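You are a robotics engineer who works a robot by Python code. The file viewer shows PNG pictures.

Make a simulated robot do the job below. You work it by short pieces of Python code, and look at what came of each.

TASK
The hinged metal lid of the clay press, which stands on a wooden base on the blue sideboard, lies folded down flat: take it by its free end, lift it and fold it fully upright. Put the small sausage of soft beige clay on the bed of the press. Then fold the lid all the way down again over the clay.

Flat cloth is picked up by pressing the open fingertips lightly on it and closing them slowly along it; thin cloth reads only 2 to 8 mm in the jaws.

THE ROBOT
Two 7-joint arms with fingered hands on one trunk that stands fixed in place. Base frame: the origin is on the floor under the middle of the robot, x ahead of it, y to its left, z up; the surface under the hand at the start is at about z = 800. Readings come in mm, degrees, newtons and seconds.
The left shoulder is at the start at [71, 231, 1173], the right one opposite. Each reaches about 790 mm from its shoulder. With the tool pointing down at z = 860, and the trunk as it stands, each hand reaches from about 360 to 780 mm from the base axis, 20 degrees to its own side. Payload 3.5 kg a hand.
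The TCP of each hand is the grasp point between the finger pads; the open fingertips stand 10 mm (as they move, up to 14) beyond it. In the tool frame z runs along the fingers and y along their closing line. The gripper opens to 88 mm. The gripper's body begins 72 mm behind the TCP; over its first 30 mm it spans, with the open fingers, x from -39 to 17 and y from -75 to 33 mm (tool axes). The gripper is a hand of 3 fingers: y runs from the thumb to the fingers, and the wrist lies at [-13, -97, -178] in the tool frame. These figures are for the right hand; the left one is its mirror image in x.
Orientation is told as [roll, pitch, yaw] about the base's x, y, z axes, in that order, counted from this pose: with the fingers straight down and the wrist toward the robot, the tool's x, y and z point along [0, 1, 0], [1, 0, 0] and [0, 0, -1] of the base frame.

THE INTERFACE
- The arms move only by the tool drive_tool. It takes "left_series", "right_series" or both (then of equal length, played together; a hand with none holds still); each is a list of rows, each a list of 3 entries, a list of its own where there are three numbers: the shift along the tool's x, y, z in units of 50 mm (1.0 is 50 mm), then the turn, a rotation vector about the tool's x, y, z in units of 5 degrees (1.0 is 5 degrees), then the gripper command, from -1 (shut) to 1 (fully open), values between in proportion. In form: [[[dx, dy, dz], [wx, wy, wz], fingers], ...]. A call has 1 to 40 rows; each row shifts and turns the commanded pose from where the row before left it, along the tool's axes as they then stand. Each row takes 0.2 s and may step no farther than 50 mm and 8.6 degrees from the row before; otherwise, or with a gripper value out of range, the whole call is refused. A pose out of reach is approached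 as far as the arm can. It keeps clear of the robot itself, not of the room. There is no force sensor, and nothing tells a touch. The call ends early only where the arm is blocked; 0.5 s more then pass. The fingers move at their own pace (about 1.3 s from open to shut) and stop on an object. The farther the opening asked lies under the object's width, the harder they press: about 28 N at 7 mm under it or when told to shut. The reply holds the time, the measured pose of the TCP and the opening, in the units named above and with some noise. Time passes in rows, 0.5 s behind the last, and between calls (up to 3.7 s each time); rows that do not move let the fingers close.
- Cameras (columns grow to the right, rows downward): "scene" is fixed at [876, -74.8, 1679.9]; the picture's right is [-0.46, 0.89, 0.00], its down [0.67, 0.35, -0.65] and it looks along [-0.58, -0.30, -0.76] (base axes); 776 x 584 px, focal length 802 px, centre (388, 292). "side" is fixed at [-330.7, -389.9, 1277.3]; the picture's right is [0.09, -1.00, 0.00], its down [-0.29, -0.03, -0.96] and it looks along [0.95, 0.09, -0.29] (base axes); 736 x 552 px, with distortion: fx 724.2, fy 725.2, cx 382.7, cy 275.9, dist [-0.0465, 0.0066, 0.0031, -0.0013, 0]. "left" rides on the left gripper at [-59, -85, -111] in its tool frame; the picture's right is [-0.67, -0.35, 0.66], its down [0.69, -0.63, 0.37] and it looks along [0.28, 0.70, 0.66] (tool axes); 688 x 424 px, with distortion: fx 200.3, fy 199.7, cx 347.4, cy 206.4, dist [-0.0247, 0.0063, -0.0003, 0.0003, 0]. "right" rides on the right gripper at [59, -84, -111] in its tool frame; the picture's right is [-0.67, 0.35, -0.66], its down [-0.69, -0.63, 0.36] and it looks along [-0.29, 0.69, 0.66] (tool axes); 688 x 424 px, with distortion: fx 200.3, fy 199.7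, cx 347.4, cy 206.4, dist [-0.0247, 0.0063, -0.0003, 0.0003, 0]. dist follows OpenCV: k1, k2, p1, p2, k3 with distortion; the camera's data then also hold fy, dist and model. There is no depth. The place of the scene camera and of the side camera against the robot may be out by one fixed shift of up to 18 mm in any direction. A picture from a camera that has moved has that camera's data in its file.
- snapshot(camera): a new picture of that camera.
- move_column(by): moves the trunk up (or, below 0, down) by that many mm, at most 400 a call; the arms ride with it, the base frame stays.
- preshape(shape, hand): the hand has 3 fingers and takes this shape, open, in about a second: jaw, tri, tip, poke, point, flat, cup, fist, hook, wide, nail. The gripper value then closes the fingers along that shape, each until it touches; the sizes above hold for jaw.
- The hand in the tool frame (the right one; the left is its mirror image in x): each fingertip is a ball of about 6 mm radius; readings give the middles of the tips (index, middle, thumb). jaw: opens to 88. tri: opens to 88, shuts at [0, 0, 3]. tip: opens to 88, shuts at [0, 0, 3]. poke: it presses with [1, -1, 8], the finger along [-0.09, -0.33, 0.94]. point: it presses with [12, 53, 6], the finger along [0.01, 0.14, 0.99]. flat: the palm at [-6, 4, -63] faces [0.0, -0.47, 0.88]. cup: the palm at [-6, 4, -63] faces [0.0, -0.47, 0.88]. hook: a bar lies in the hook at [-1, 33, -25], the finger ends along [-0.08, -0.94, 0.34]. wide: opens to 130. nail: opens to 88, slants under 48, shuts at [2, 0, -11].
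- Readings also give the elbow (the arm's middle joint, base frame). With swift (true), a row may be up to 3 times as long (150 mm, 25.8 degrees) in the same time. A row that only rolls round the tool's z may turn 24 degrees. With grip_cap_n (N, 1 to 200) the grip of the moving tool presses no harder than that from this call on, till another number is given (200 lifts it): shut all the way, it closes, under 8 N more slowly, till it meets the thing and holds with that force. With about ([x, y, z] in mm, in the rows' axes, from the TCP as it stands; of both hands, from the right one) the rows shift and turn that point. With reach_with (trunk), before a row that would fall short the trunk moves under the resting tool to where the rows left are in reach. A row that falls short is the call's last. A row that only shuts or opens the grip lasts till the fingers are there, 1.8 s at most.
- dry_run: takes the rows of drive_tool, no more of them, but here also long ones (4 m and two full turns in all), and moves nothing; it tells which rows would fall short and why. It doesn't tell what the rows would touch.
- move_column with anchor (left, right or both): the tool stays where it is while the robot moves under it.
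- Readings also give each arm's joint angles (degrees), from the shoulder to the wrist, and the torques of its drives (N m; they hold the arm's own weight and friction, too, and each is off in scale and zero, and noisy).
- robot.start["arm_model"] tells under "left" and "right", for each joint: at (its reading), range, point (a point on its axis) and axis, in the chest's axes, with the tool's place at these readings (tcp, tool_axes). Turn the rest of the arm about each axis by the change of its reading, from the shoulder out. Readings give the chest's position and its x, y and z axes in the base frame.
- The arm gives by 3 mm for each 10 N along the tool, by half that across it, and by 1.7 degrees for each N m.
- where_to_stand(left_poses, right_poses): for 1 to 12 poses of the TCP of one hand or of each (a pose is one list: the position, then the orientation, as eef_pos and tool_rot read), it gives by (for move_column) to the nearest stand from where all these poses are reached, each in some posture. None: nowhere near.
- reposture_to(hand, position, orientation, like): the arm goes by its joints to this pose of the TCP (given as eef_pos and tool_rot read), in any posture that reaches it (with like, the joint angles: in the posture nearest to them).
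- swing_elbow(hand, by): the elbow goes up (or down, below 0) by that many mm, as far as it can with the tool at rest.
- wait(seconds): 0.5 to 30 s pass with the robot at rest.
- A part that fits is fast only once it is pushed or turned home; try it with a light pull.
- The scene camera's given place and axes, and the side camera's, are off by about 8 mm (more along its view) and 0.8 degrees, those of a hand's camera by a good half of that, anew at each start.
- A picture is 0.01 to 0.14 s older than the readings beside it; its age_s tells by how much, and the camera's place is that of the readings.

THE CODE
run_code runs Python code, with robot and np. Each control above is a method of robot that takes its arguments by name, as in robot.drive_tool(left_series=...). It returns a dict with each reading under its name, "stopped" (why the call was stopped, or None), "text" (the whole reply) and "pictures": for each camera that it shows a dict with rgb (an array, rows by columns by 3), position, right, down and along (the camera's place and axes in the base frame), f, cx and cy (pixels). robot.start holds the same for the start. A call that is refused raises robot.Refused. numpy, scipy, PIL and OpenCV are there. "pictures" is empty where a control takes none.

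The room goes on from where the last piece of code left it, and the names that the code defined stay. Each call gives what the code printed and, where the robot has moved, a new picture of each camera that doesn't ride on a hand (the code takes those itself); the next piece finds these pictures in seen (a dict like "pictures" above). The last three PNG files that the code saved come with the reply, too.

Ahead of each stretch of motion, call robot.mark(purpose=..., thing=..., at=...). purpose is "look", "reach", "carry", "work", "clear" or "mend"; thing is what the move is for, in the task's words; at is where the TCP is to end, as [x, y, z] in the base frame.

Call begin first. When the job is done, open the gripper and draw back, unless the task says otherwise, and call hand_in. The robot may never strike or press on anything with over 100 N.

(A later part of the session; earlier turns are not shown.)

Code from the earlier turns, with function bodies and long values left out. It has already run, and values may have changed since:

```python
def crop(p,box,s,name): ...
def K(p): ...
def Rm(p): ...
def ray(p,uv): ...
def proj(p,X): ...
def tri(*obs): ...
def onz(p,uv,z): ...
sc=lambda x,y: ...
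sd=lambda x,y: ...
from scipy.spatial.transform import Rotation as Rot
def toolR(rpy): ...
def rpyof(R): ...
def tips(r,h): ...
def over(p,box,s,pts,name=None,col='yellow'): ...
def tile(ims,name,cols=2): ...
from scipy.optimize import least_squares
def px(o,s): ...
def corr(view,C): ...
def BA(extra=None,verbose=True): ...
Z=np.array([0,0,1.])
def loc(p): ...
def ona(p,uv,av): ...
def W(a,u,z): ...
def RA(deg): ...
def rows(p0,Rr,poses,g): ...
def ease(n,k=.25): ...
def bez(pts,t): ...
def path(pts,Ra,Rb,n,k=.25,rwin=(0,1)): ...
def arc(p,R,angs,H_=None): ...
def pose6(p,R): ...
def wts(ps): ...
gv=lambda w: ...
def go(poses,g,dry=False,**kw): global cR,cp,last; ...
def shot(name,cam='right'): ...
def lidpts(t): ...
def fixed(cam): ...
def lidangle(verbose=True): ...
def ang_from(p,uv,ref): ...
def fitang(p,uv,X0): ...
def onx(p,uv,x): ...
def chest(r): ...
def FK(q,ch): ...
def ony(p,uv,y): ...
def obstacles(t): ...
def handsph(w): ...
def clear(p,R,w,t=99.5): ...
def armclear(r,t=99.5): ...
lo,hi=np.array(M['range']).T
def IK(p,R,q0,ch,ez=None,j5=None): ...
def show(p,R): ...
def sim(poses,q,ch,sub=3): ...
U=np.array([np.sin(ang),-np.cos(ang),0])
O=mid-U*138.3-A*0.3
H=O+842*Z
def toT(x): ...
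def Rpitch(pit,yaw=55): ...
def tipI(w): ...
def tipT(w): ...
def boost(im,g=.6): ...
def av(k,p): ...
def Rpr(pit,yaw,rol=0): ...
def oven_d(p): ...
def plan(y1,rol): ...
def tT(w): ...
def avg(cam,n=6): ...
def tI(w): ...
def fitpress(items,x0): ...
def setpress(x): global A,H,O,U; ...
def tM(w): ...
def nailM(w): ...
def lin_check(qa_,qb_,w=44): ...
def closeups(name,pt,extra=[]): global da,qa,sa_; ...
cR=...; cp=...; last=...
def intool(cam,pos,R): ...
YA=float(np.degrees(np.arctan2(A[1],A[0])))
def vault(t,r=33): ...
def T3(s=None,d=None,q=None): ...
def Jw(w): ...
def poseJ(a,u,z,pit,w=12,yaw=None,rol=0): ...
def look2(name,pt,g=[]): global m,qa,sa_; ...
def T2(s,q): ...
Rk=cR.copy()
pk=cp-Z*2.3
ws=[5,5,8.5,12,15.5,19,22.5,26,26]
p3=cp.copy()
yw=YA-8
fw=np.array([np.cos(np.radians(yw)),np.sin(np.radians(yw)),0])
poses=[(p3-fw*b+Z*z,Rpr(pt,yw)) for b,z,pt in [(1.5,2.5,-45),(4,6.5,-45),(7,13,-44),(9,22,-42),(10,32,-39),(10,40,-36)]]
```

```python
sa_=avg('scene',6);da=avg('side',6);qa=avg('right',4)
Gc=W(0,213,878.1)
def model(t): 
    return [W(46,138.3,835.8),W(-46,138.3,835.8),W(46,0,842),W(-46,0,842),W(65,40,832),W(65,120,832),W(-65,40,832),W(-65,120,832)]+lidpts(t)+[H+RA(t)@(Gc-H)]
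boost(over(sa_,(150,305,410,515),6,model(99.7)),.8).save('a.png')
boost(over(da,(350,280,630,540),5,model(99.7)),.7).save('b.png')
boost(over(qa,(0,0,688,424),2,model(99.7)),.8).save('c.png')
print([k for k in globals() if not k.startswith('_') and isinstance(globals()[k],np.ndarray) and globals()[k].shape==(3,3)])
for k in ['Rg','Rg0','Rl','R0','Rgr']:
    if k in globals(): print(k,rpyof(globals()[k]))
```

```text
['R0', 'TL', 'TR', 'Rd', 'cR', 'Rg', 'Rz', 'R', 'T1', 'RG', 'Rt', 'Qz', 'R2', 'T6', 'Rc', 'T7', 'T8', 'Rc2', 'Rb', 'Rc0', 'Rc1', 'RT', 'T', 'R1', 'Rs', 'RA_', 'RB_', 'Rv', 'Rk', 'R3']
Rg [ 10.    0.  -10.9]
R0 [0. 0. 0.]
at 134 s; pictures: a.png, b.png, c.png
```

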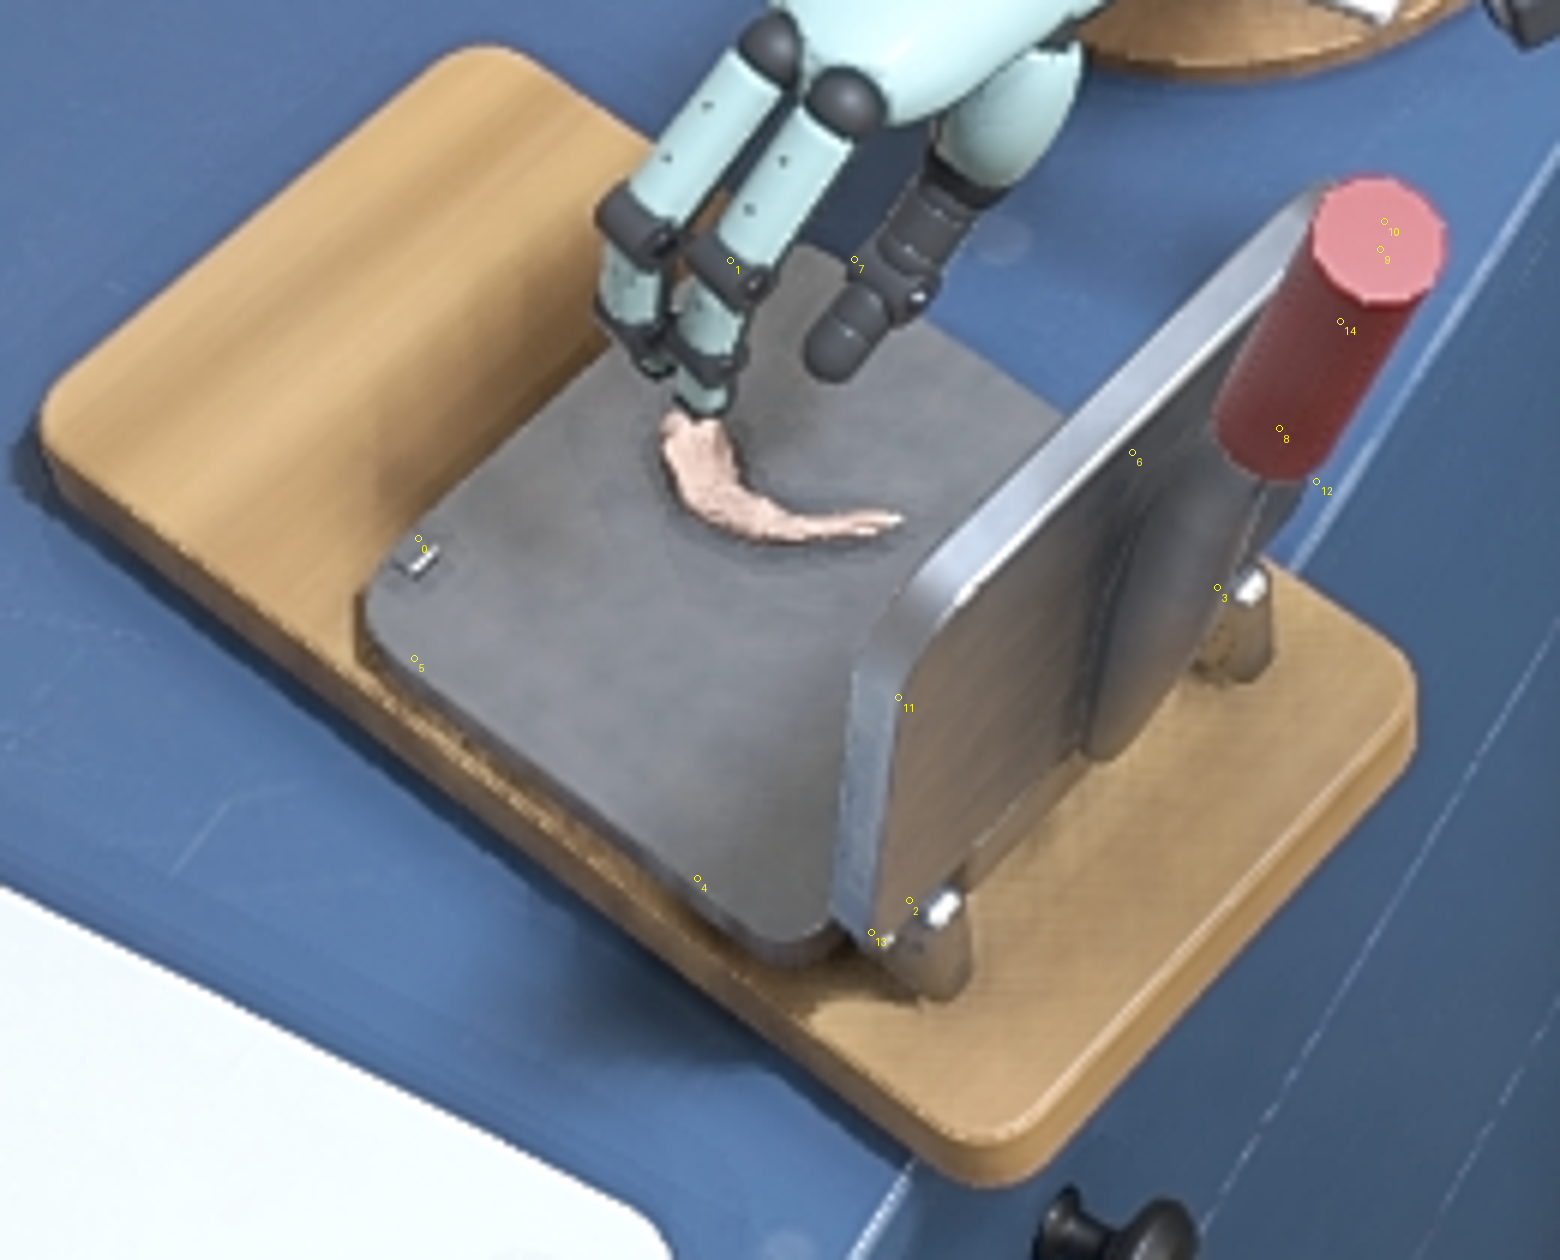

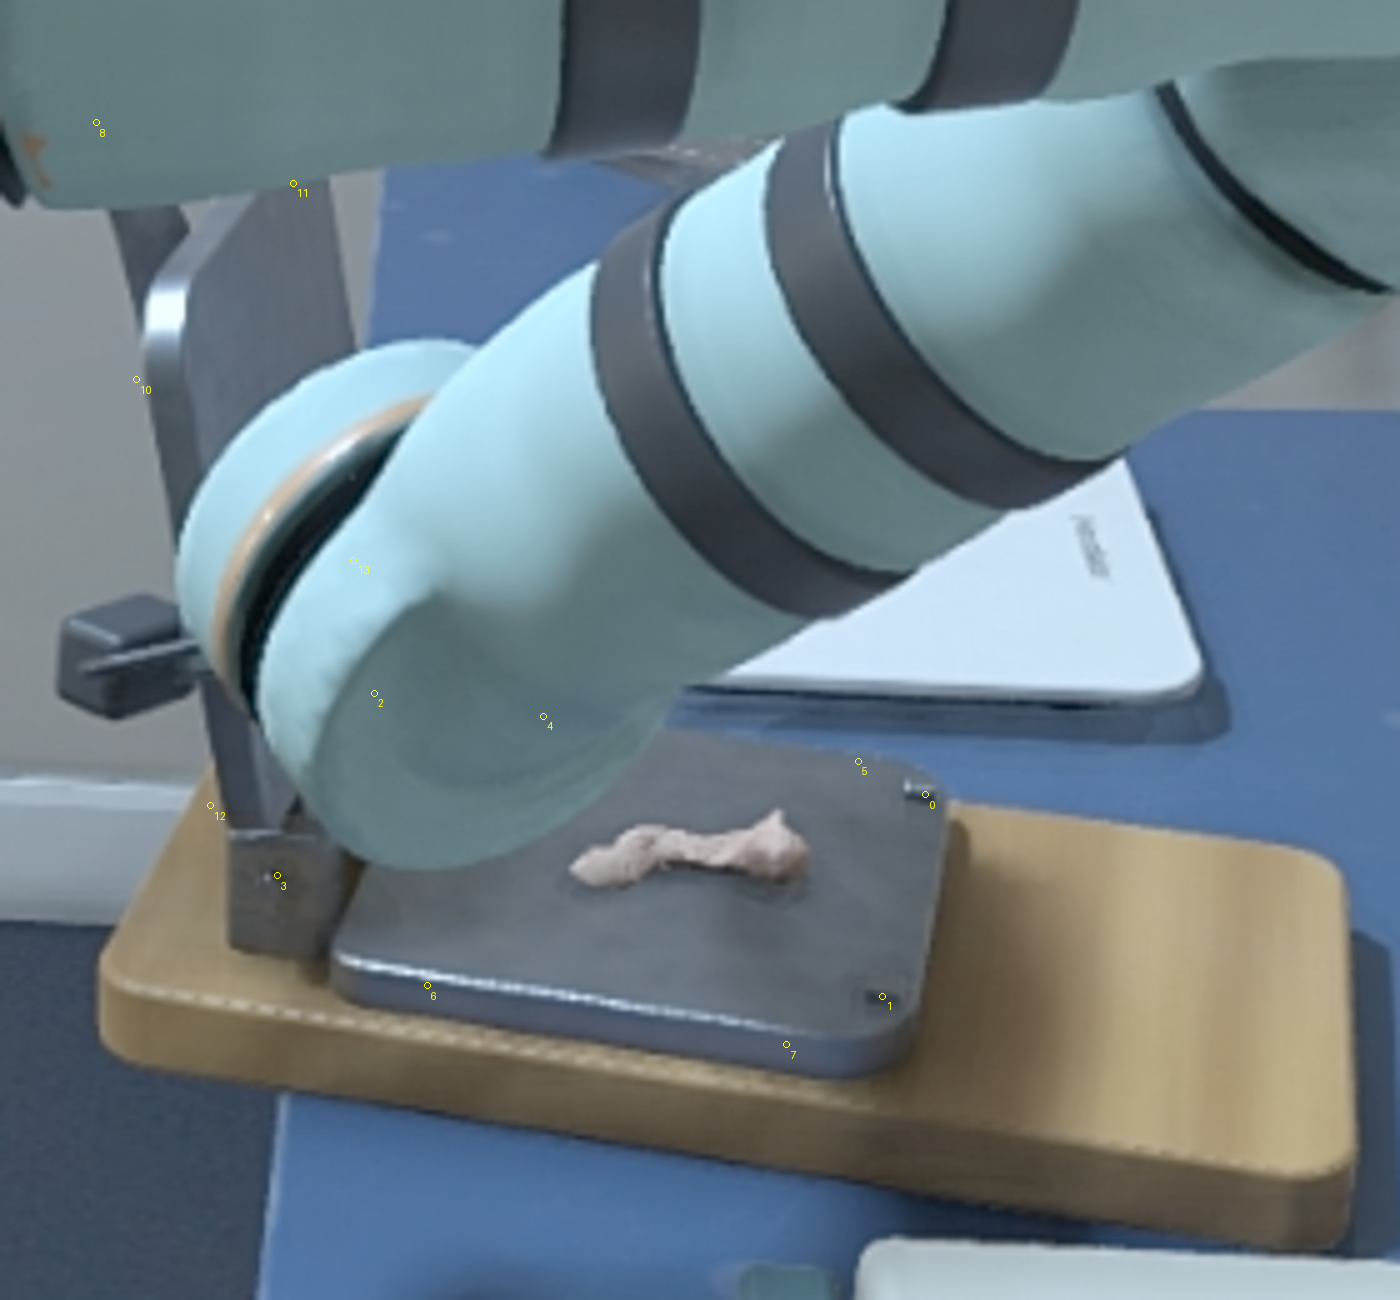

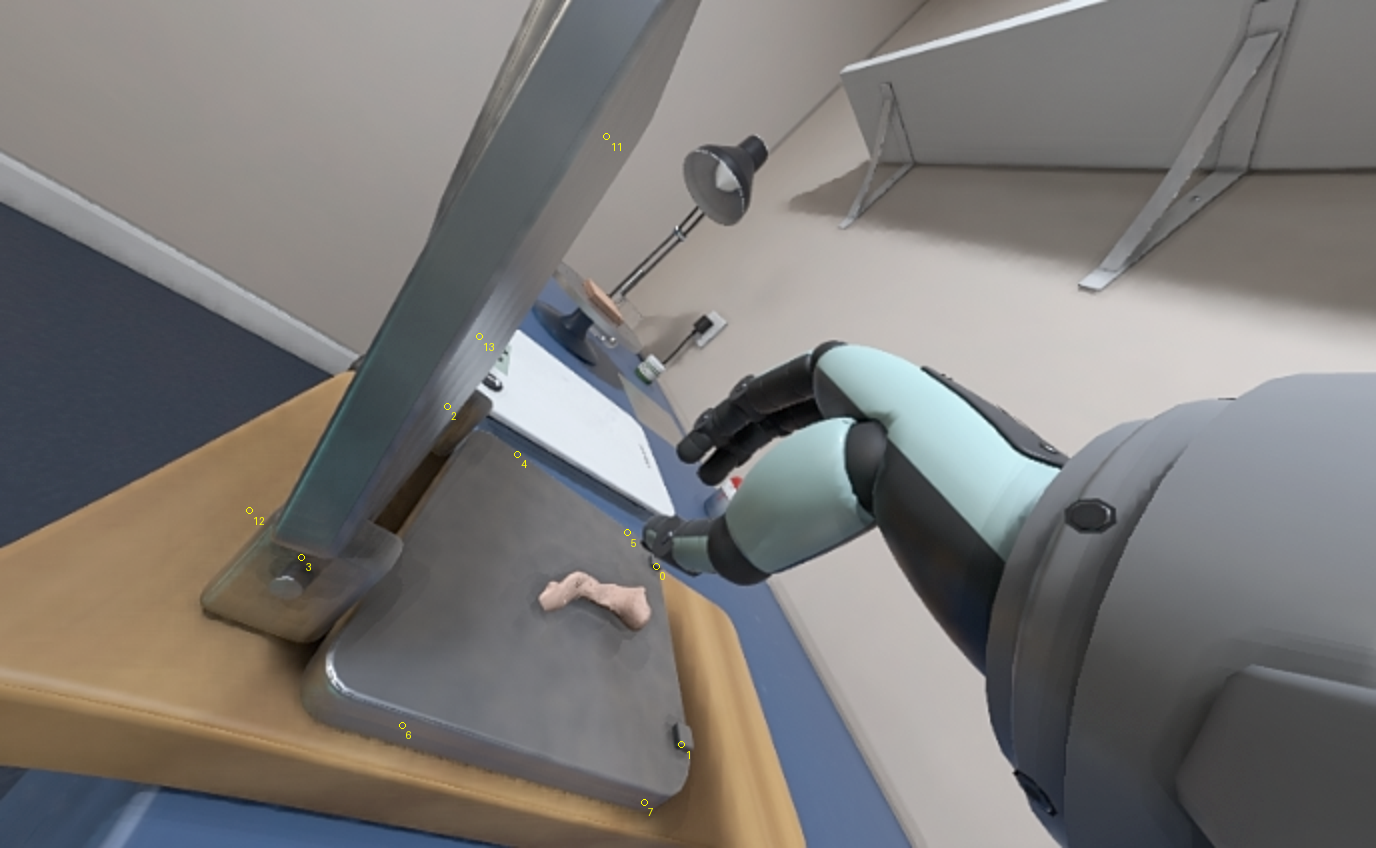

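```python
ps=px((150,305),6);pd=px((350,280),5);pq=px((0,0),2)
items=[((46,138.3,835.8),sa_,ps(417,557)),((46,138.3,835.8),da,pd(920,790)),((-46,138.3,835.8),da,pd(882,996)),((-46,138.3,835.8),qa,pq(683,735)),((-52,0,842),da,pd(266,880)),((-52,0,842),qa,pq(287,582))]
def f(x):
    an=np.radians(x[2]);A_=np.array([np.cos(an),np.sin(an),0]);U_=np.array([np.sin(an),-np.cos(an),0]);O_=np.array([x[0],x[1],0]);r=[]
    for l,p,uv in items: r+=list((proj(p,O_+A_*l[0]+U_*l[1]+Z*l[2])[0]-uv)*(.5 if l[0]==-52 else 1))
    e=O_+842*Z+Rot.from_rotvec(-A_*np.radians(x[3])).as_matrix()@(U_*240.3+Z*39.9)
    r+=list(proj(sa_,e)[0]-ps(1380,240));r.append((x[3]-99.7)*.5)
    return r
s=least_squares(f,[O[0],O[1],YA,99.7]);print(s.x.round(1),s.fun.round(1))
xfit=s.x.copy()
```

```text
[ 431.4 -353.3  -10.3   99.3] [-0.7 -0.8  0.1 -0.4  0.8 -1.3 -0.9  0.6  0.7  0.9 -0.4 -1.   0.4 -0.4
 -0.2]
at 134 s; pictures: none, as the robot has not moved
```

```python
setpress(xfit[:3]);YA=xfit[2];T0=99.3
Gc=W(0,213,878.1)
def gpose(t,beta,back=0):
    R=RA(t-beta)@toolR([0,0,YA]);return H+RA(t)@(Gc-H)-R[:,2]*back,R
print(loc(gpose(T0,40)[0]))
def plan(beta,n=22):
    pg,Rg_=gpose(T0,beta,3)
    pts=[cp,W(-10,90,1010),W(0,60,1120),pg+(Z*.8-Rg_[:,2]*.2-U*.0)*75,pg]
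    return path(pts,cR,Rg_,n,rwin=(0,.9))
ch=chest(last)
for beta in (20,30,40,50):
    ap=plan(beta);ar=[gpose(t,beta,3) for t in np.linspace(T0,0,21)]
    o=sim(ap+ar,last['right_joint angles'],ch)
    Q=np.array([x[0] for x in o]);print('beta',beta,'maxerr',max(x[2] for x in o).round(4),'margin',np.minimum(Q-lo,hi-Q).min(0).round(),'maxstep',np.abs(np.diff(Q,axis=0)).max(0).round())
    for i in (10,21,27,32,37,42): print('   ',i,Q[i].round(),o[i][1].round())
    print('  clear',[clear(p,R,50)[0] for p,R in ap])
```

```text
[  -0.   -70.  1046.4]
beta 20 maxerr 0.0239 margin [68. 32. 56.  1. 97.  1. 22.] maxstep [17. 27. 28.  6. 11. 18. 25.]
    10 [  27.   40.   -2.  142.   49. -155.   63.] [ 184. -419.  939.]
    21 [  40.   14.  -26.  118.    4. -161.   33.] [ 245. -272.  911.]
    27 [  40.   12.    3.  131.   20. -158.   24.] [ 247. -276.  913.]
    32 [  45.    9.   39.  131.   41. -156.   15.] [ 267. -271.  928.]
    37 [  54.   13.   72.  116.   58. -160.   11.] [ 292. -292.  958.]
    42 [  52.   22.   91.   91.   67. -157.   11.] [ 278. -342.  963.]
  clear [34, 34, 32, 30, 28, 24, 26, 32, 41, 51, 39, 30, 22, 18, 19, 19, 19, 15, 13, 13, 13, 13]
beta 30 maxerr 0.0456 margin [48. 25.  2.  1.  1.  1. 22.] maxstep [30. 26. 33.  6. 25. 21. 31.]
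    10 [  28.   55.   -4.  142.   74. -162.   90.] [ 176. -472.  994.]
    21 [ 119.   50. -116.  122.  135. -161.  145.] [ 331. -331. 1294.]
    27 [  87.   86.  -72.  134.  106. -142.  112.] [ 217. -493. 1225.]
    32 [ 70. 115. -66. 129.  84. -75.  72.] [  73. -520. 1264.]
    37 [ 66. 122. -85. 111. 108. -29.  25.] [  42. -516. 1270.]
    42 [ 114.  120. -145.   95.  163.  -30.  -26.] [  44. -529. 1225.]
  clear [35, 34, 33, 31, 29, 27, 30, 37, 48, 58, 48, 40, 34, 30, 28, 26, 21, 15, 13, 13, 13, 13]
beta 40 maxerr 0.0748 margin [53. 22.  4.  1.  1.  1. 22.] maxstep [40. 29. 39.  7. 18. 29. 18.]
    10 [  27.   69.   -6.  142.   79. -148.   97.] [ 159. -511. 1058.]
    21 [ 113.   58. -105.  125.  133. -162.  145.] [ 319. -372. 1276.]
    27 [  74.   90.  -54.  134.  103. -131.  103.] [ 192. -509. 1212.]
    32 [ 57. 120. -56. 126.  90. -59.  64.] [  55. -512. 1282.]
    37 [ 66. 121. -88. 105. 140. -27.  -2.] [  44. -517. 1268.]
    42 [ 117.  125. -143.   95.  163.  -37.  -19.] [  20. -527. 1214.]
  clear [35, 34, 33, 32, 30, 29, 34, 43, 55, 65, 57, 50, 45, 41, 37, 31, 21, 15, 13, 13, 13, 13]
beta 50 maxerr 0.0959 margin [42. 12.  1.  1.  2.  1. 22.] maxstep [40. 14. 38.  8. 16. 23. 16.]
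    10 [  30.   93.  -16.  142.   77. -119.  101.] [ 129. -533. 1174.]
    21 [ 103.   64.  -90.  127.  131. -162.  143.] [ 305. -410. 1247.]
    27 [  55.   91.  -31.  132.  102. -123.   97.] [ 169. -521. 1190.]
    32 [ 38. 127. -45. 121. 101. -39.  51.] [  49. -493. 1314.]
    37 [  82.  120. -106.   99.  162.  -34.  -17.] [  44. -523. 1252.]
    42 [ 128.  135. -146.   93.  162.  -49.  -12.] [ -16. -521. 1177.]
  clear [35, 35, 34, 33, 31, 32, 38, 48, 62, 73, 66, 60, 55, 51, 44, 34, 21, 15, 13, 13, 13, 13]
at 134 s; pictures: none, as the robot has not moved
```

```python
hd=W(0,240.3,881.9)-W(0,168.9,872);hd/=np.linalg.norm(hd)
def gpose(t,beta,gam,back=0):
    R=RA(t)@Rot.from_rotvec(-hd*np.radians(gam)).as_matrix()@RA(-beta)@toolR([0,0,YA]);return H+RA(t)@(Gc-H)-R[:,2]*back,R
print(rpyof(gpose(0,0,20)[1]))
def plan(beta,gam,n=22,amid=20):
    pg,Rg_=gpose(T0,beta,gam,3)
    pts=[cp,W(amid*.5,95,990),W(amid,70,1110),pg+(Z*.8-Rg_[:,2]*.2)*70,pg]
    return path(pts,cR,Rg_,n,rwin=(0,.9))
res=[]
for beta in (20,35,50,65):
  for gam in (15,30,45):
    ap=plan(beta,gam);ar=[gpose(t,beta,gam,3) for t in np.linspace(T0,0,21)]
    o=sim(ap+ar,last['right_joint angles'],ch)
    Q=np.array([x[0] for x in o]);print('beta',beta,'gam',gam,'maxerr',max(x[2] for x in o).round(4),'margin',np.minimum(Q-lo,hi-Q).min(0).round(),'maxstep',np.abs(np.diff(Q,axis=0)).max(0).round(),'travel',np.abs(np.diff(Q,axis=0)).sum().round())
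    for i in (10,21,42): print('   ',i,Q[i].round(),o[i][1].round())
```

```text
[ -0.49961746  19.80250623 -13.1557543 ]
beta 20 gam 15 maxerr 0.0017 margin [43. 33. 18.  2.  8.  1. 21.] maxstep [31.  8. 33.  6. 19. 20. 13.] travel 1305.0
    10 [  65.   84.  -58.  137.   99. -162.  135.] [ 209. -505. 1173.]
    21 [ 124.   35. -129.  107.  150. -160.  150.] [ 345. -257. 1301.]
    42 [ 59. 106. -91.  84. 156. -41.  -7.] [ 107. -530. 1222.]
beta 20 gam 30 maxerr 0.0017 margin [42. 41. 12.  3.  1.  1. 14.] maxstep [29.  8. 30.  6. 19. 20. 12.] travel 1255.0
    10 [  91.   83.  -87.  132.  112. -162.  151.] [ 230. -485. 1225.]
    21 [ 124.   30. -135.   95.  162. -159.  152.] [ 348. -232. 1296.]
    42 [ 53.  99. -77.  74. 149. -65.  16.] [ 135. -530. 1195.]
beta 20 gam 45 maxerr 0.0215 margin [39. 44.  1.  3.  1.  1.  7.] maxstep [24. 12. 25.  7. 21. 19. 16.] travel 1191.0
    10 [ 102.   80.  -98.  127.  122. -163.  161.] [ 245. -469. 1249.]
    21 [ 126.   25. -146.   87.  163. -144.  140.] [ 345. -207. 1299.]
    42 [  78.   88. -110.   58.  162.  -82.   22.] [ 197. -509. 1192.]
beta 35 gam 15 maxerr 0.0019 margin [46. 30. 29.  2.  1.  1. 18.] maxstep [63.  9. 67.  8. 17. 17. 13.] travel 1429.0
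    10 [  61.   88.  -52.  138.   87. -142.  122.] [ 186. -515. 1183.]
    21 [ 121.   47. -118.  113.  145. -160.  154.] [ 333. -315. 1301.]
    42 [  2.  95. -23.  73. 163. -57.  -2.] [  81. -541. 1160.]
beta 35 gam 30 maxerr 0.0017 margin [44. 37. 23.  3.  1.  1. 12.] maxstep [24.  8. 25.  8. 18. 18. 13.] travel 1298.0
    10 [  69.   85.  -59.  135.  104. -158.  143.] [ 206. -506. 1186.]
    21 [ 123.   42. -124.  103.  156. -159.  160.] [ 338. -288. 1305.]
    42 [ 32.  95. -55.  65. 163. -72.  14.] [ 124. -535. 1165.]
beta 35 gam 45 maxerr 0.0017 margin [40. 44. 12.  3.  1.  1.  4.] maxstep [22.  8. 23.  9. 18. 18. 13.] travel 1253.0
    10 [  86.   85.  -78.  131.  116. -162.  159.] [ 222. -492. 1218.]
    21 [ 127.   35. -134.   93.  162. -149.  156.] [ 339. -253. 1314.]
    42 [ 48.  87. -67.  52. 163. -92.  31.] [ 167. -524. 1146.]
beta 50 gam 15 maxerr 0.0872 margin [49. 23.  1.  2.  2.  1. 15.] maxstep [56.  7. 56.  6. 14. 15. 13.] travel 1363.0
    10 [  58.   95.  -48.  139.   81. -124.  116.] [ 159. -523. 1201.]
    21 [ 114.   58. -103.  120.  140. -161.  157.] [ 316. -375. 1280.]
    42 [ 121.  124. -146.   92.  162.  -47.    1.] [  28. -529. 1213.]
beta 50 gam 30 maxerr 0.0017 margin [48. 32. 35.  2.  1.  1.  5.] maxstep [41.  8. 46.  8. 16. 15. 12.] travel 1361.0
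    10 [  62.   90.  -50.  137.   92. -140.  132.] [ 181. -516. 1191.]
    21 [ 119.   53. -112.  111.  149. -159.  167.] [ 323. -344. 1298.]
    42 [ 13.  84. -23.  56. 163. -83.  23.] [ 104. -536. 1109.]
beta 50 gam 45 maxerr 0.0017 margin [44. 39. 27.  3.  1.  1.  1.] maxstep [24.  8. 26. 10. 18. 16. 12.] travel 1284.0
    10 [  68.   87.  -56.  134.  106. -154.  151.] [ 199. -509. 1191.]
    21 [ 124.   48. -120.  103.  156. -153.  171.] [ 327. -316. 1313.]
    42 [ 29.  82. -37.  46. 163. -99.  39.] [ 144. -527. 1107.]
beta 65 gam 15 maxerr 0.1199 margin [41. 10.  2.  2.  2.  5. 17.] maxstep [48.  9. 46.  8. 13. 19. 13.] travel 1348.0
    10 [  54.  102.  -44.  140.   76. -107.  112.] [ 129. -526. 1223.]
    21 [ 101.   68.  -84.  126.  132. -158.  155.] [ 293. -426. 1243.]
    42 [ 129.  137. -145.   92.  162.  -58.   11.] [ -21. -519. 1170.]
beta 65 gam 30 maxerr 0.1118 margin [47. 20.  1.  2.  2.  1.  1.] maxstep [58.  7. 58.  6. 14. 14. 12.] travel 1303.0
    10 [  58.   97.  -46.  139.   83. -122.  126.] [ 151. -524. 1207.]
    21 [ 111.   63.  -97.  120.  141. -158.  171.] [ 303. -398. 1274.]
    42 [ 123.  127. -146.   91.  162.  -55.   23.] [  14. -527. 1203.]
beta 65 gam 45 maxerr 0.1198 margin [44. 33. 32.  2.  2.  2.  1.] maxstep [17.  8. 18.  6. 16. 14. 13.] travel 1084.0
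    10 [  61.   92.  -49.  137.   92. -137.  141.] [ 172. -519. 1196.]
    21 [ 124.   56. -115.  113.  141. -141.  171.] [ 306. -355. 1320.]
    42 [  81.  109. -112.   89.  162.  -51.   39.] [  96. -528. 1235.]
at 134 s; pictures: none, as the robot has not moved
```

```python
def IKm(p,R,q0,ch):
    mid=(lo+hi)/2;half=(hi-lo)/2
    def f(q):
        pp,RR,pts,_=FK(q,ch)
        return np.r_[(pp-p),200*Rot.from_matrix(RR@R.T).as_rotvec(),((q-mid)/half)**5*1.5,(q-q0)*.004]
    s=least_squares(f,np.clip(q0,lo+.51,hi-.51),bounds=(lo+.5,hi-.5),max_nfev=40)
    return s.x,np.linalg.norm(s.fun[:6]),FK(s.x,ch)[2][3]
import time
t_=time.time()
for beta in (10,20,30,40):
  for gam in (0,10,20):
    q=np.array([124,42,-125,115,135,-155,145.]);Q=[];E=[]
    for t in np.linspace(T0,0,9):
        q,e,el=IKm(*gpose(t,beta,gam,3),q,ch);Q.append(q);E.append(e)
    Q=np.array(Q);print(beta,gam,'err',max(E).round(1),'margin',np.minimum(Q-lo,hi-Q).min(0).round(),Q[0].round(),Q[-1].round(),el.round())
print(time.time()-t_)
```

```text
10 0 err 0.1 margin [40. 28.  7.  9. 17. 25. 43.] [ 130.   26. -140.  116.  129. -139.  129.] [  73.  112. -108.   98.  147.  -14.  -24.] [  79. -528. 1239.]
10 10 err 0.0 margin [40. 33.  5. 16. 26. 25. 42.] [ 129.   23. -142.  108.  138. -139.  130.] [ 50. 109. -80.  94. 134. -30.   2.] [  93. -529. 1232.]
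10 20 err 0.0 margin [40. 38.  2. 24. 16. 23. 42.] [ 128.   20. -145.   99.  148. -141.  130.] [ 28. 103. -50.  86. 130. -51.  18.] [ 104. -534. 1205.]
20 0 err 13.0 margin [40. 26.  1.  9.  1. 28. 43.] [ 130.   35. -135.  119.  125. -136.  129.] [ 112.  114. -146.   93.  163.  -22.  -33.] [  73. -529. 1233.]
20 10 err 0.1 margin [40. 30. 10. 15. 18. 28. 41.] [ 130.   30. -137.  111.  134. -136.  131.] [-11. 101. -14.  84. 146. -41.  -3.] [  73. -538. 1194.]
20 20 err 0.0 margin [39. 35.  7. 23. 21. 27. 39.] [ 130.   27. -140.  103.  143. -137.  133.] [ 13. 100. -34.  80. 142. -55.  11.] [  96. -538. 1185.]
30 0 err 35.9 margin [40. 25.  1. 10.  1. 30. 44.] [ 130.   43. -129.  122.  121. -134.  128.] [ 114.  117. -146.   94.  163.  -27.  -27.] [  58. -529. 1229.]
30 10 err 0.1 margin [39. 29. 15. 15. 21. 30. 40.] [ 131.   38. -132.  114.  130. -134.  132.] [-11.  85.   3.  78. 140. -59.   6.] [  50. -542. 1122.]
30 20 err 0.1 margin [39. 33. 12. 22. 17. 30. 37.] [ 131.   34. -135.  107.  138. -134.  135.] [  3.  92. -17.  73. 147. -64.  13.] [  83. -541. 1147.]
40 0 err 58.6 margin [42. 24.  1. 10.  1. 33. 45.] [ 128.   52. -123.  124.  117. -131.  127.] [ 117.  121. -146.   94.  163.  -32.  -22.] [  39. -529. 1221.]
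40 10 err 51.1 margin [40. 28.  1. 15.  1. 33. 39.] [ 130.   47. -127.  118.  125. -131.  133.] [ 114.  115. -146.   91.  163.  -36.  -12.] [  67. -529. 1231.]
40 20 err 0.0 margin [39. 32. 17. 20.  6. 33. 35.] [ 131.   42. -130.  112.  133. -131.  137.] [  1.  77.   4.  67. 140. -81.  23.] [  72. -534. 1079.]
32.100194454193115
at 134 s; pictures: none, as the robot has not moved
```

```python
BE,GA=20,12
ap=plan(BE,GA,20);ar=[gpose(t,BE,GA,3) for t in np.linspace(T0,0,17)[1:]]
print([clear(p,R,52,T0) for p,R in ap]);print([tuple(loc(p).round()) for p,R in ap])
print(np.abs(np.array([x[0] for x in rows(cp,cR,ap+ar,0)])).max(0)*50,max(np.linalg.norm(x[1]) for x in rows(cp,cR,ap+ar,0))*5)
go(ap+ar,gv(52),dry=True)
o=sim(ap+ar,last['right_joint angles'],ch)
for x,(p,R) in zip(o,ap+ar): print(x[0].round(),x[1].round(),round(x[2],4),armclear({**last,'right_joint angles':x[0]},T0)[0],oven_d(x[1]))
```

```text
[(34, 10), (31, 10), (27, 10), (21, 10), (13, 10), (9, 10), (16, 10), (29, 10), (35, 9), (23, 9), (15, 9), (13, 9), (11, 7), (6, 7), (9, 5), (11, 5), (12, 2), (13, 2), (14, 2), (14, 0)]
[(np.float64(-4.0), np.float64(79.0), np.float64(903.0)), (np.float64(-3.0), np.float64(80.0), np.float64(908.0)), (np.float64(-2.0), np.float64(81.0), np.float64(919.0)), (np.float64(0.0), np.float64(82.0), np.float64(933.0)), (np.float64(3.0), np.float64(82.0), np.float64(951.0)), (np.float64(5.0), np.float64(80.0), np.float64(971.0)), (np.float64(7.0), np.float64(76.0), np.float64(991.0)), (np.float64(9.0), np.float64(69.0), np.float64(1010.0)), (np.float64(10.0), np.float64(60.0), np.float64(1028.0)), (np.float64(10.0), np.float64(47.0), np.float64(1045.0)), (np.float64(11.0), np.float64(32.0), np.float64(1059.0)), (np.float64(10.0), np.float64(15.0), np.float64(1070.0)), (np.float64(9.0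), np.float64(-3.0), np.float64(1078.0)), (np.float64(8.0), np.float64(-23.0), np.float64(1082.0)), (np.float64(6.0), np.float64(-44.0), np.float64(1081.0)), (np.float64(4.0), np.float64(-61.0), np.float64(1075.0)), (np.float64(2.0), np.float64(-71.0), np.float64(1065.0)), (np.float64(1.0), np.float64(-74.0), np.float64(1055.0)), (np.float64(1.0), np.float64(-73.0), np.float64(1049.0)), (np.float64(1.0), np.float64(-73.0), np.float64(1047.0))]
[11.46476777 12.05190784 20.49462989] 6.302496941807126
every row is in reach
right fingertips at the last pose, as now bent (base frame): [[413.0, -562.0, 876.0], [409.0, -575.0, 871.0], [375.0, -559.0, 883.0]]
[ 24. 101. -64. 135.  -3. -81. 150.] [  99. -537. 1187.] 0.0 [289, 95] 209
[ 26. 102. -63. 136.   1. -81. 147.] [ 100. -537. 1191.] 0.0 [289, 91] 213
[ 28. 103. -62. 138.   6. -82. 143.] [ 100. -536. 1198.] 0.0 [289, 86] 219
[ 30. 104. -61. 139.  15. -85. 137.] [ 102. -534. 1204.] 0.0 [290, 81] 225
[ 34. 104. -58. 141.  25. -90. 130.] [ 106. -533. 1209.] 0.0 [289, 78] 231
[ 39. 103. -56. 142.  38. -97. 123.] [ 114. -532. 1207.] 0.0 [286, 79] 234
[  44.  100.  -54.  142.   50. -108.  118.] [ 127. -531. 1199.] 0.0 [280, 85] 235
[  49.   95.  -52.  141.   62. -121.  116.] [ 147. -528. 1187.] 0.0 [270, 89] 239
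[  55.   90.  -52.  140.   75. -137.  118.] [ 174. -521. 1174.] 0.0001 [254, 79] 249
[  63.   84.  -56.  137.   94. -158.  129.] [ 204. -508. 1170.] 0.0001 [236, 74] 270
[  94.   82.  -89.  135.  109. -163.  142.] [ 237. -480. 1232.] 0.0002 [245, 74] 334
[ 112.   74. -108.  131.  120. -163.  147.] [ 264. -442. 1277.] 0.0001 [245, 79] 384
[ 121.   66. -117.  127.  129. -163.  150.] [ 286. -401. 1304.] 0.0 [236, 87] 419
[ 125.   57. -122.  122.  136. -162.  150.] [ 304. -358. 1320.] 0.0 [227, 96] 443
[ 127.   48. -126.  117.  143. -162.  148.] [ 319. -317. 1325.] 0.0 [217, 106] 458
[ 127.   41. -128.  112.  148. -161.  147.] [ 331. -281. 1321.] 0.0 [207, 112] 464
[ 126.   38. -128.  111.  149. -160.  147.] [ 337. -267. 1314.] 0.0 [199, 115] 464
[ 125.   37. -128.  110.  148. -160.  148.] [ 341. -263. 1308.] 0.0021 [192, 112] 463
[ 124.   36. -128.  110.  148. -160.  149.] [ 343. -262. 1303.] 0.0021 [187, 109] 462
[ 124.   36. -128.  110.  148. -160.  149.] [ 344. -262. 1302.] 0.002 [185, 108] 461
[ 123.   46. -124.  115.  144. -160.  148.] [ 331. -310. 1307.] 0.0001 [196, 96] 455
[ 120.   56. -119.  119.  139. -160.  146.] [ 313. -360. 1302.] 0.0002 [210, 86] 438
[ 116.   66. -111.  122.  134. -161.  142.] [ 290. -407. 1288.] 0.0002 [226, 79] 411
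[ 107.   76.  -99.  125.  128. -159.  135.] [ 262. -449. 1264.] 0.0004 [243, 73] 375
[  96.   84.  -86.  127.  119. -151.  124.] [ 230. -481. 1242.] 0.0005 [252, 73] 336
[  88.   90.  -76.  127.  109. -138.  110.] [ 197. -502. 1233.] 0.0007 [263, 80] 306
[  82.   97.  -71.  127.  101. -122.   97.] [ 163. -514. 1235.] 0.0007 [276, 94] 285
[  79.  103.  -70.  125.   96. -107.   87.] [ 132. -521. 1241.] 0.0006 [286, 113] 272
[ 76. 108. -71. 123.  93. -92.  78.] [ 106. -523. 1248.] 0.0005 [292, 134] 266
[ 73. 112. -73. 119.  93. -79.  69.] [  87. -523. 1254.] 0.0004 [295, 158] 263
[ 71. 115. -76. 115.  94. -66.  60.] [  75. -522. 1257.] 0.0004 [296, 183] 262
[ 69. 116. -80. 111.  99. -56.  50.] [  70. -522. 1258.] 0.0005 [297, 205] 260
[ 68. 115. -84. 106. 107. -46.  38.] [  71. -523. 1255.] 0.0006 [296, 219] 258
[ 67. 114. -88. 100. 120. -40.  23.] [  77. -525. 1249.] 0.0007 [296, 233] 254
[ 65. 111. -93.  93. 139. -36.   4.] [  88. -527. 1239.] 0.0007 [294, 249] 250
[ 62. 107. -95.  86. 160. -37. -14.] [ 103. -530. 1226.] 0.0006 [290, 264] 244
at 134 s; pictures: scene, side
```

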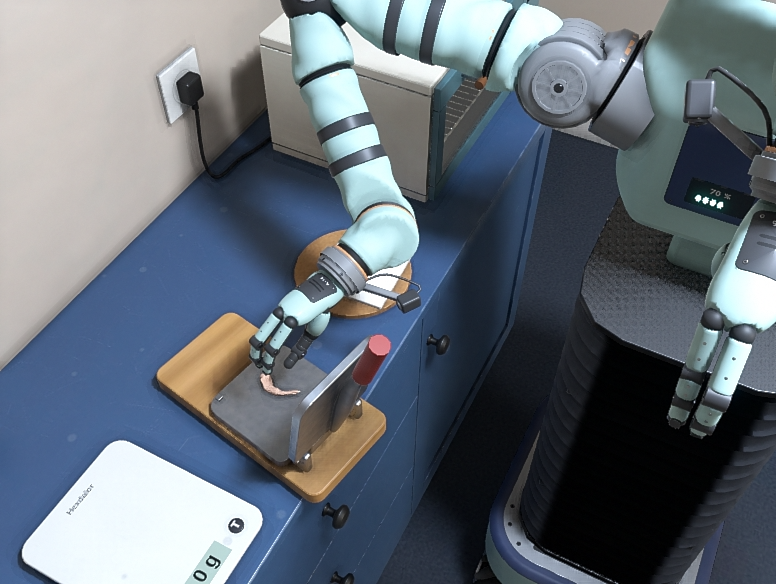

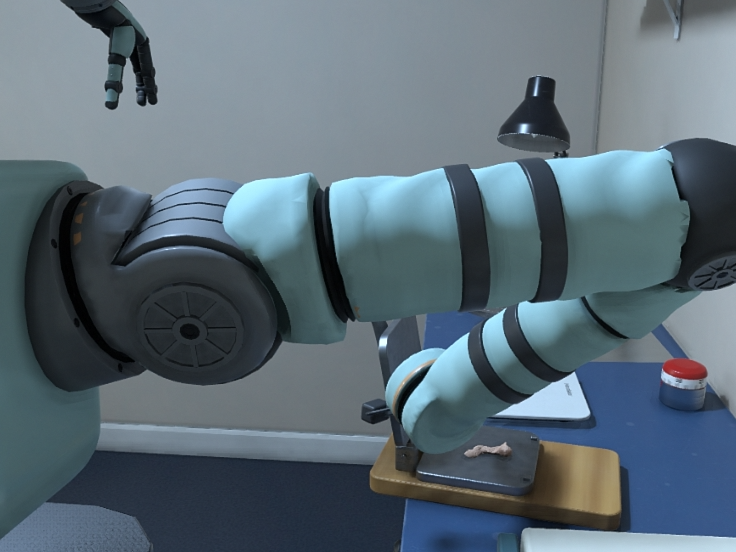

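```python
pg,RG_=gpose(T0,BE,GA,3)
pts=[cp,W(8,135,970),W(15,120,1130),W(6,-30,1190),pg+(Z*.85-RG_[:,2]*.25)*85,pg]
ap=path(pts,cR,RG_,24,k=.22,rwin=(0,.85))
print([clear(p,R,56,T0) for p,R in ap]);print([tuple(int(x) for x in loc(p).round()) for p,R in ap])
print(max(np.linalg.norm(x[0]) for x in rows(cp,cR,ap,0))*50,max(np.linalg.norm(x[1]) for x in rows(cp,cR,ap,0))*5)
go(ap+ar,gv(56),dry=True)
o=sim(ap,last['right_joint angles'],ch)
for x,(p,R) in zip(o,ap): print(x[0].round(),x[1].round(),round(x[2],4),armclear({**last,'right_joint angles':x[0]},T0)[0],(p+R@[-13,-97,-178]).round())
```

```text
[(34, 10), (33, 10), (31, 10), (28, 10), (24, 10), (21, 10), (24, 10), (34, 10), (46, 10), (54, 10), (46, 10), (40, 10), (39, 10), (44, 10), (52, 10), (51, 7), (45, 5), (34, 2), (20, 2), (14, 2), (15, 2), (16, 2), (16, 2), (16, 0)]
[(-4, 80, 902), (-4, 84, 907), (-2, 89, 916), (0, 95, 929), (2, 100, 947), (3, 104, 969), (5, 104, 991), (6, 101, 1013), (7, 95, 1034), (8, 86, 1055), (8, 75, 1074), (9, 61, 1091), (9, 45, 1106), (8, 26, 1118), (8, 6, 1126), (7, -16, 1129), (6, -38, 1126), (4, -57, 1116), (3, -70, 1098), (2, -75, 1080), (2, -76, 1066), (1, -75, 1055), (1, -74, 1049), (1, -73, 1047)]
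22.099409467626366 5.3429031423135935
every row is in reach
right fingertips at the last pose, as now bent (base frame): [[413.0, -562.0, 876.0], [409.0, -574.0, 871.0], [375.0, -559.0, 883.0]]
[ 24. 101. -64. 135.  -3. -80. 150.] [  99. -537. 1187.] 0.0017 [289, 96] [ 236. -381.  990.]
[ 25. 102. -63. 136.  -1. -80. 148.] [  98. -537. 1193.] 0.0022 [290, 94] [ 239. -382.  997.]
[ 26. 104. -63. 137.   3. -80. 145.] [  97. -535. 1203.] 0.0009 [291, 92] [ 242. -382. 1009.]
[ 28. 106. -62. 138.   9. -80. 141.] [  95. -533. 1215.] 0.0 [293, 91] [ 248. -380. 1025.]
[ 31. 108. -60. 139.  17. -81. 135.] [  93. -530. 1227.] 0.0 [294, 91] [ 255. -376. 1047.]
[ 35. 110. -57. 141.  27. -84. 127.] [  92. -528. 1236.] 0.0 [295, 93] [ 265. -368. 1072.]
[ 39. 110. -54. 141.  38. -90. 120.] [  94. -527. 1239.] 0.0 [295, 99] [ 276. -356. 1096.]
[ 43. 108. -51. 142.  49. -98. 114.] [ 101. -527. 1236.] 0.0001 [293, 108] [ 287. -342. 1119.]
[  47.  105.  -49.  141.   60. -108.  110.] [ 114. -528. 1226.] 0.0001 [288, 109] [ 299. -326. 1140.]
[  52.  100.  -47.  140.   71. -122.  109.] [ 135. -527. 1212.] 0.0001 [279, 103] [ 311. -307. 1158.]
[  59.   94.  -47.  139.   84. -139.  113.] [ 163. -522. 1198.] 0.0001 [266, 100] [ 323. -285. 1174.]
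[  68.   89.  -53.  137.  102. -159.  124.] [ 193. -511. 1197.] 0.0002 [252, 100] [ 336. -262. 1187.]
[ 100.   86.  -87.  135.  114. -163.  135.] [ 217. -486. 1253.] 0.0004 [263, 102] [ 349. -237. 1197.]
[ 119.   79. -107.  132.  122. -163.  139.] [ 239. -452. 1297.] 0.0001 [270, 108] [ 363. -210. 1202.]
[ 128.   71. -116.  128.  130. -163.  142.] [ 259. -414. 1326.] 0.0001 [265, 115] [ 376. -183. 1203.]
[ 132.   62. -121.  123.  137. -162.  143.] [ 277. -374. 1344.] 0.0 [259, 124] [ 389. -155. 1197.]
[ 133.   53. -125.  119.  142. -161.  143.] [ 294. -334. 1352.] 0.0 [250, 131] [ 401. -127. 1184.]
[ 133.   45. -127.  115.  147. -161.  142.] [ 309. -296. 1349.] 0.0 [239, 133] [ 412. -103. 1163.]
[ 131.   40. -129.  111.  149. -160.  143.] [ 322. -271. 1339.] 0.0 [225, 132] [ 418.  -88. 1139.]
[ 129.   38. -129.  110.  148. -159.  144.] [ 331. -263. 1327.] 0.0 [212, 126] [ 418.  -83. 1121.]
[ 127.   37. -129.  110.  148. -158.  145.] [ 336. -260. 1317.] 0.0026 [202, 120] [ 418.  -82. 1106.]
[ 125.   36. -129.  110.  147. -158.  146.] [ 340. -259. 1310.] 0.0025 [194, 114] [ 417.  -83. 1096.]
[ 124.   36. -129.  110.  147. -157.  147.] [ 342. -259. 1305.] 0.0023 [189, 110] [ 416.  -84. 1090.]
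[ 124.   36. -129.  110.  146. -157.  147.] [ 343. -259. 1304.] 0.0021 [188, 109] [ 416.  -85. 1088.]
at 134 s; pictures: scene, side
```

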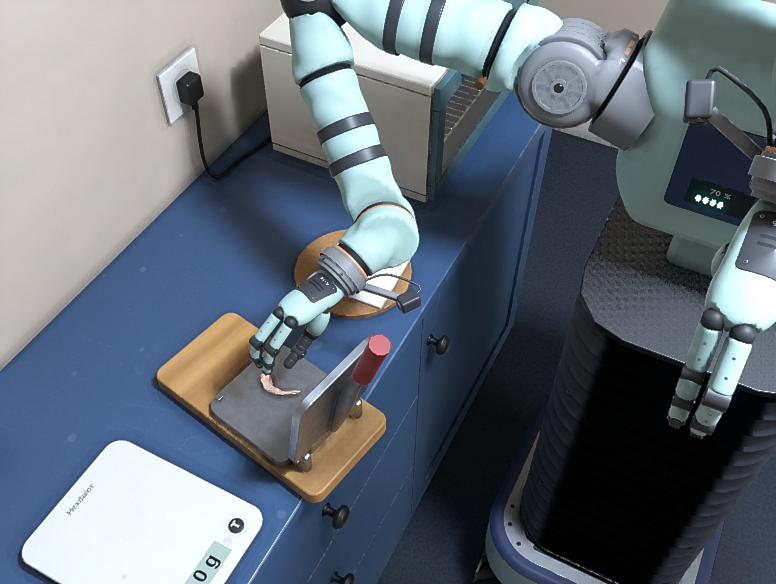

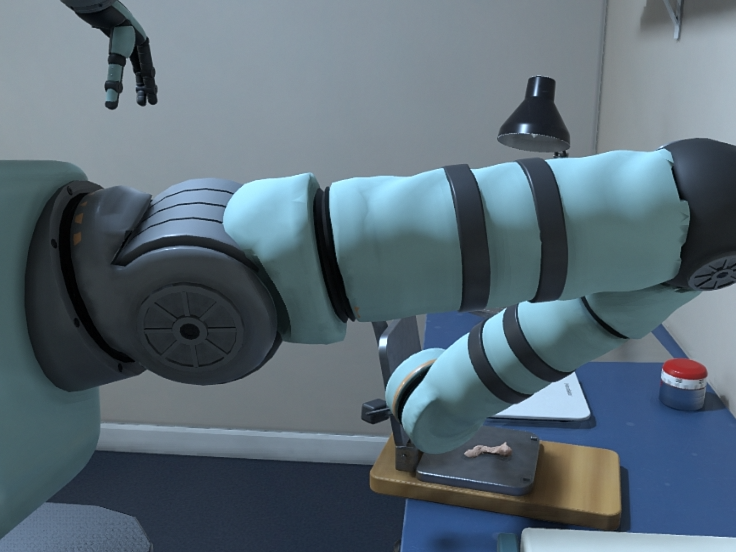

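```python
robot.mark(purpose='reach',thing='free end (handle) of the press lid',at=[float(x) for x in pg.round(1)])
gs=[gv(26)]*6+[gv(56)]*18
r=go(ap,gs)
print([loc(t).round(1) for t in tips(last,'right')], loc(H+RA(T0)@(Gc-H)))
sa_=avg('scene',3);da=avg('side',3);qa=avg('right',3)
T=list(tips(last,'right'))+lidpts(T0)[:2]+[H+RA(T0)@(Gc-H)]
ims=[]
for v,g in((sa_,.8),(da,.7),(qa,.7)):
    uv=proj(v,T[-1])[0].astype(int);ims.append(boost(over(v,(int(uv[0]-70),int(uv[1]-70),int(uv[0]+70),int(uv[1]+70)),5,T),g))
tile(ims,'a.png')
```

```text
stopped None t 139.5 pos [444.7, -280.4, 1047.5] err [-0.3  1.3  0.6] [-0.2 -0.1  0.2] open 54.6
  right_joint angles [130.0, 31.4, -135.8, 110.6, 138.2, -141.0, 135.1]
  right_joint torques [11.57, 3.54, 2.45, -2.15, -0.12, -0.3, 0.02]
  right_elbow [336.5, -229.8, 1323.8]
  right_fingertips [[5.0, 33.0, 2.7], [-9.2, 34.2, 2.8], [-0.1, -34.9, 2.4]]
  chest position [15.1, -0.3, 1151.7]
[array([  32.4,  -65.9, 1044.2]), array([  32.1,  -63.1, 1058.2]), array([ -34.5,  -78.6, 1044.9])] [  -0.   -70.  1046.4]
at 140 s; pictures: scene, side, a.png
```

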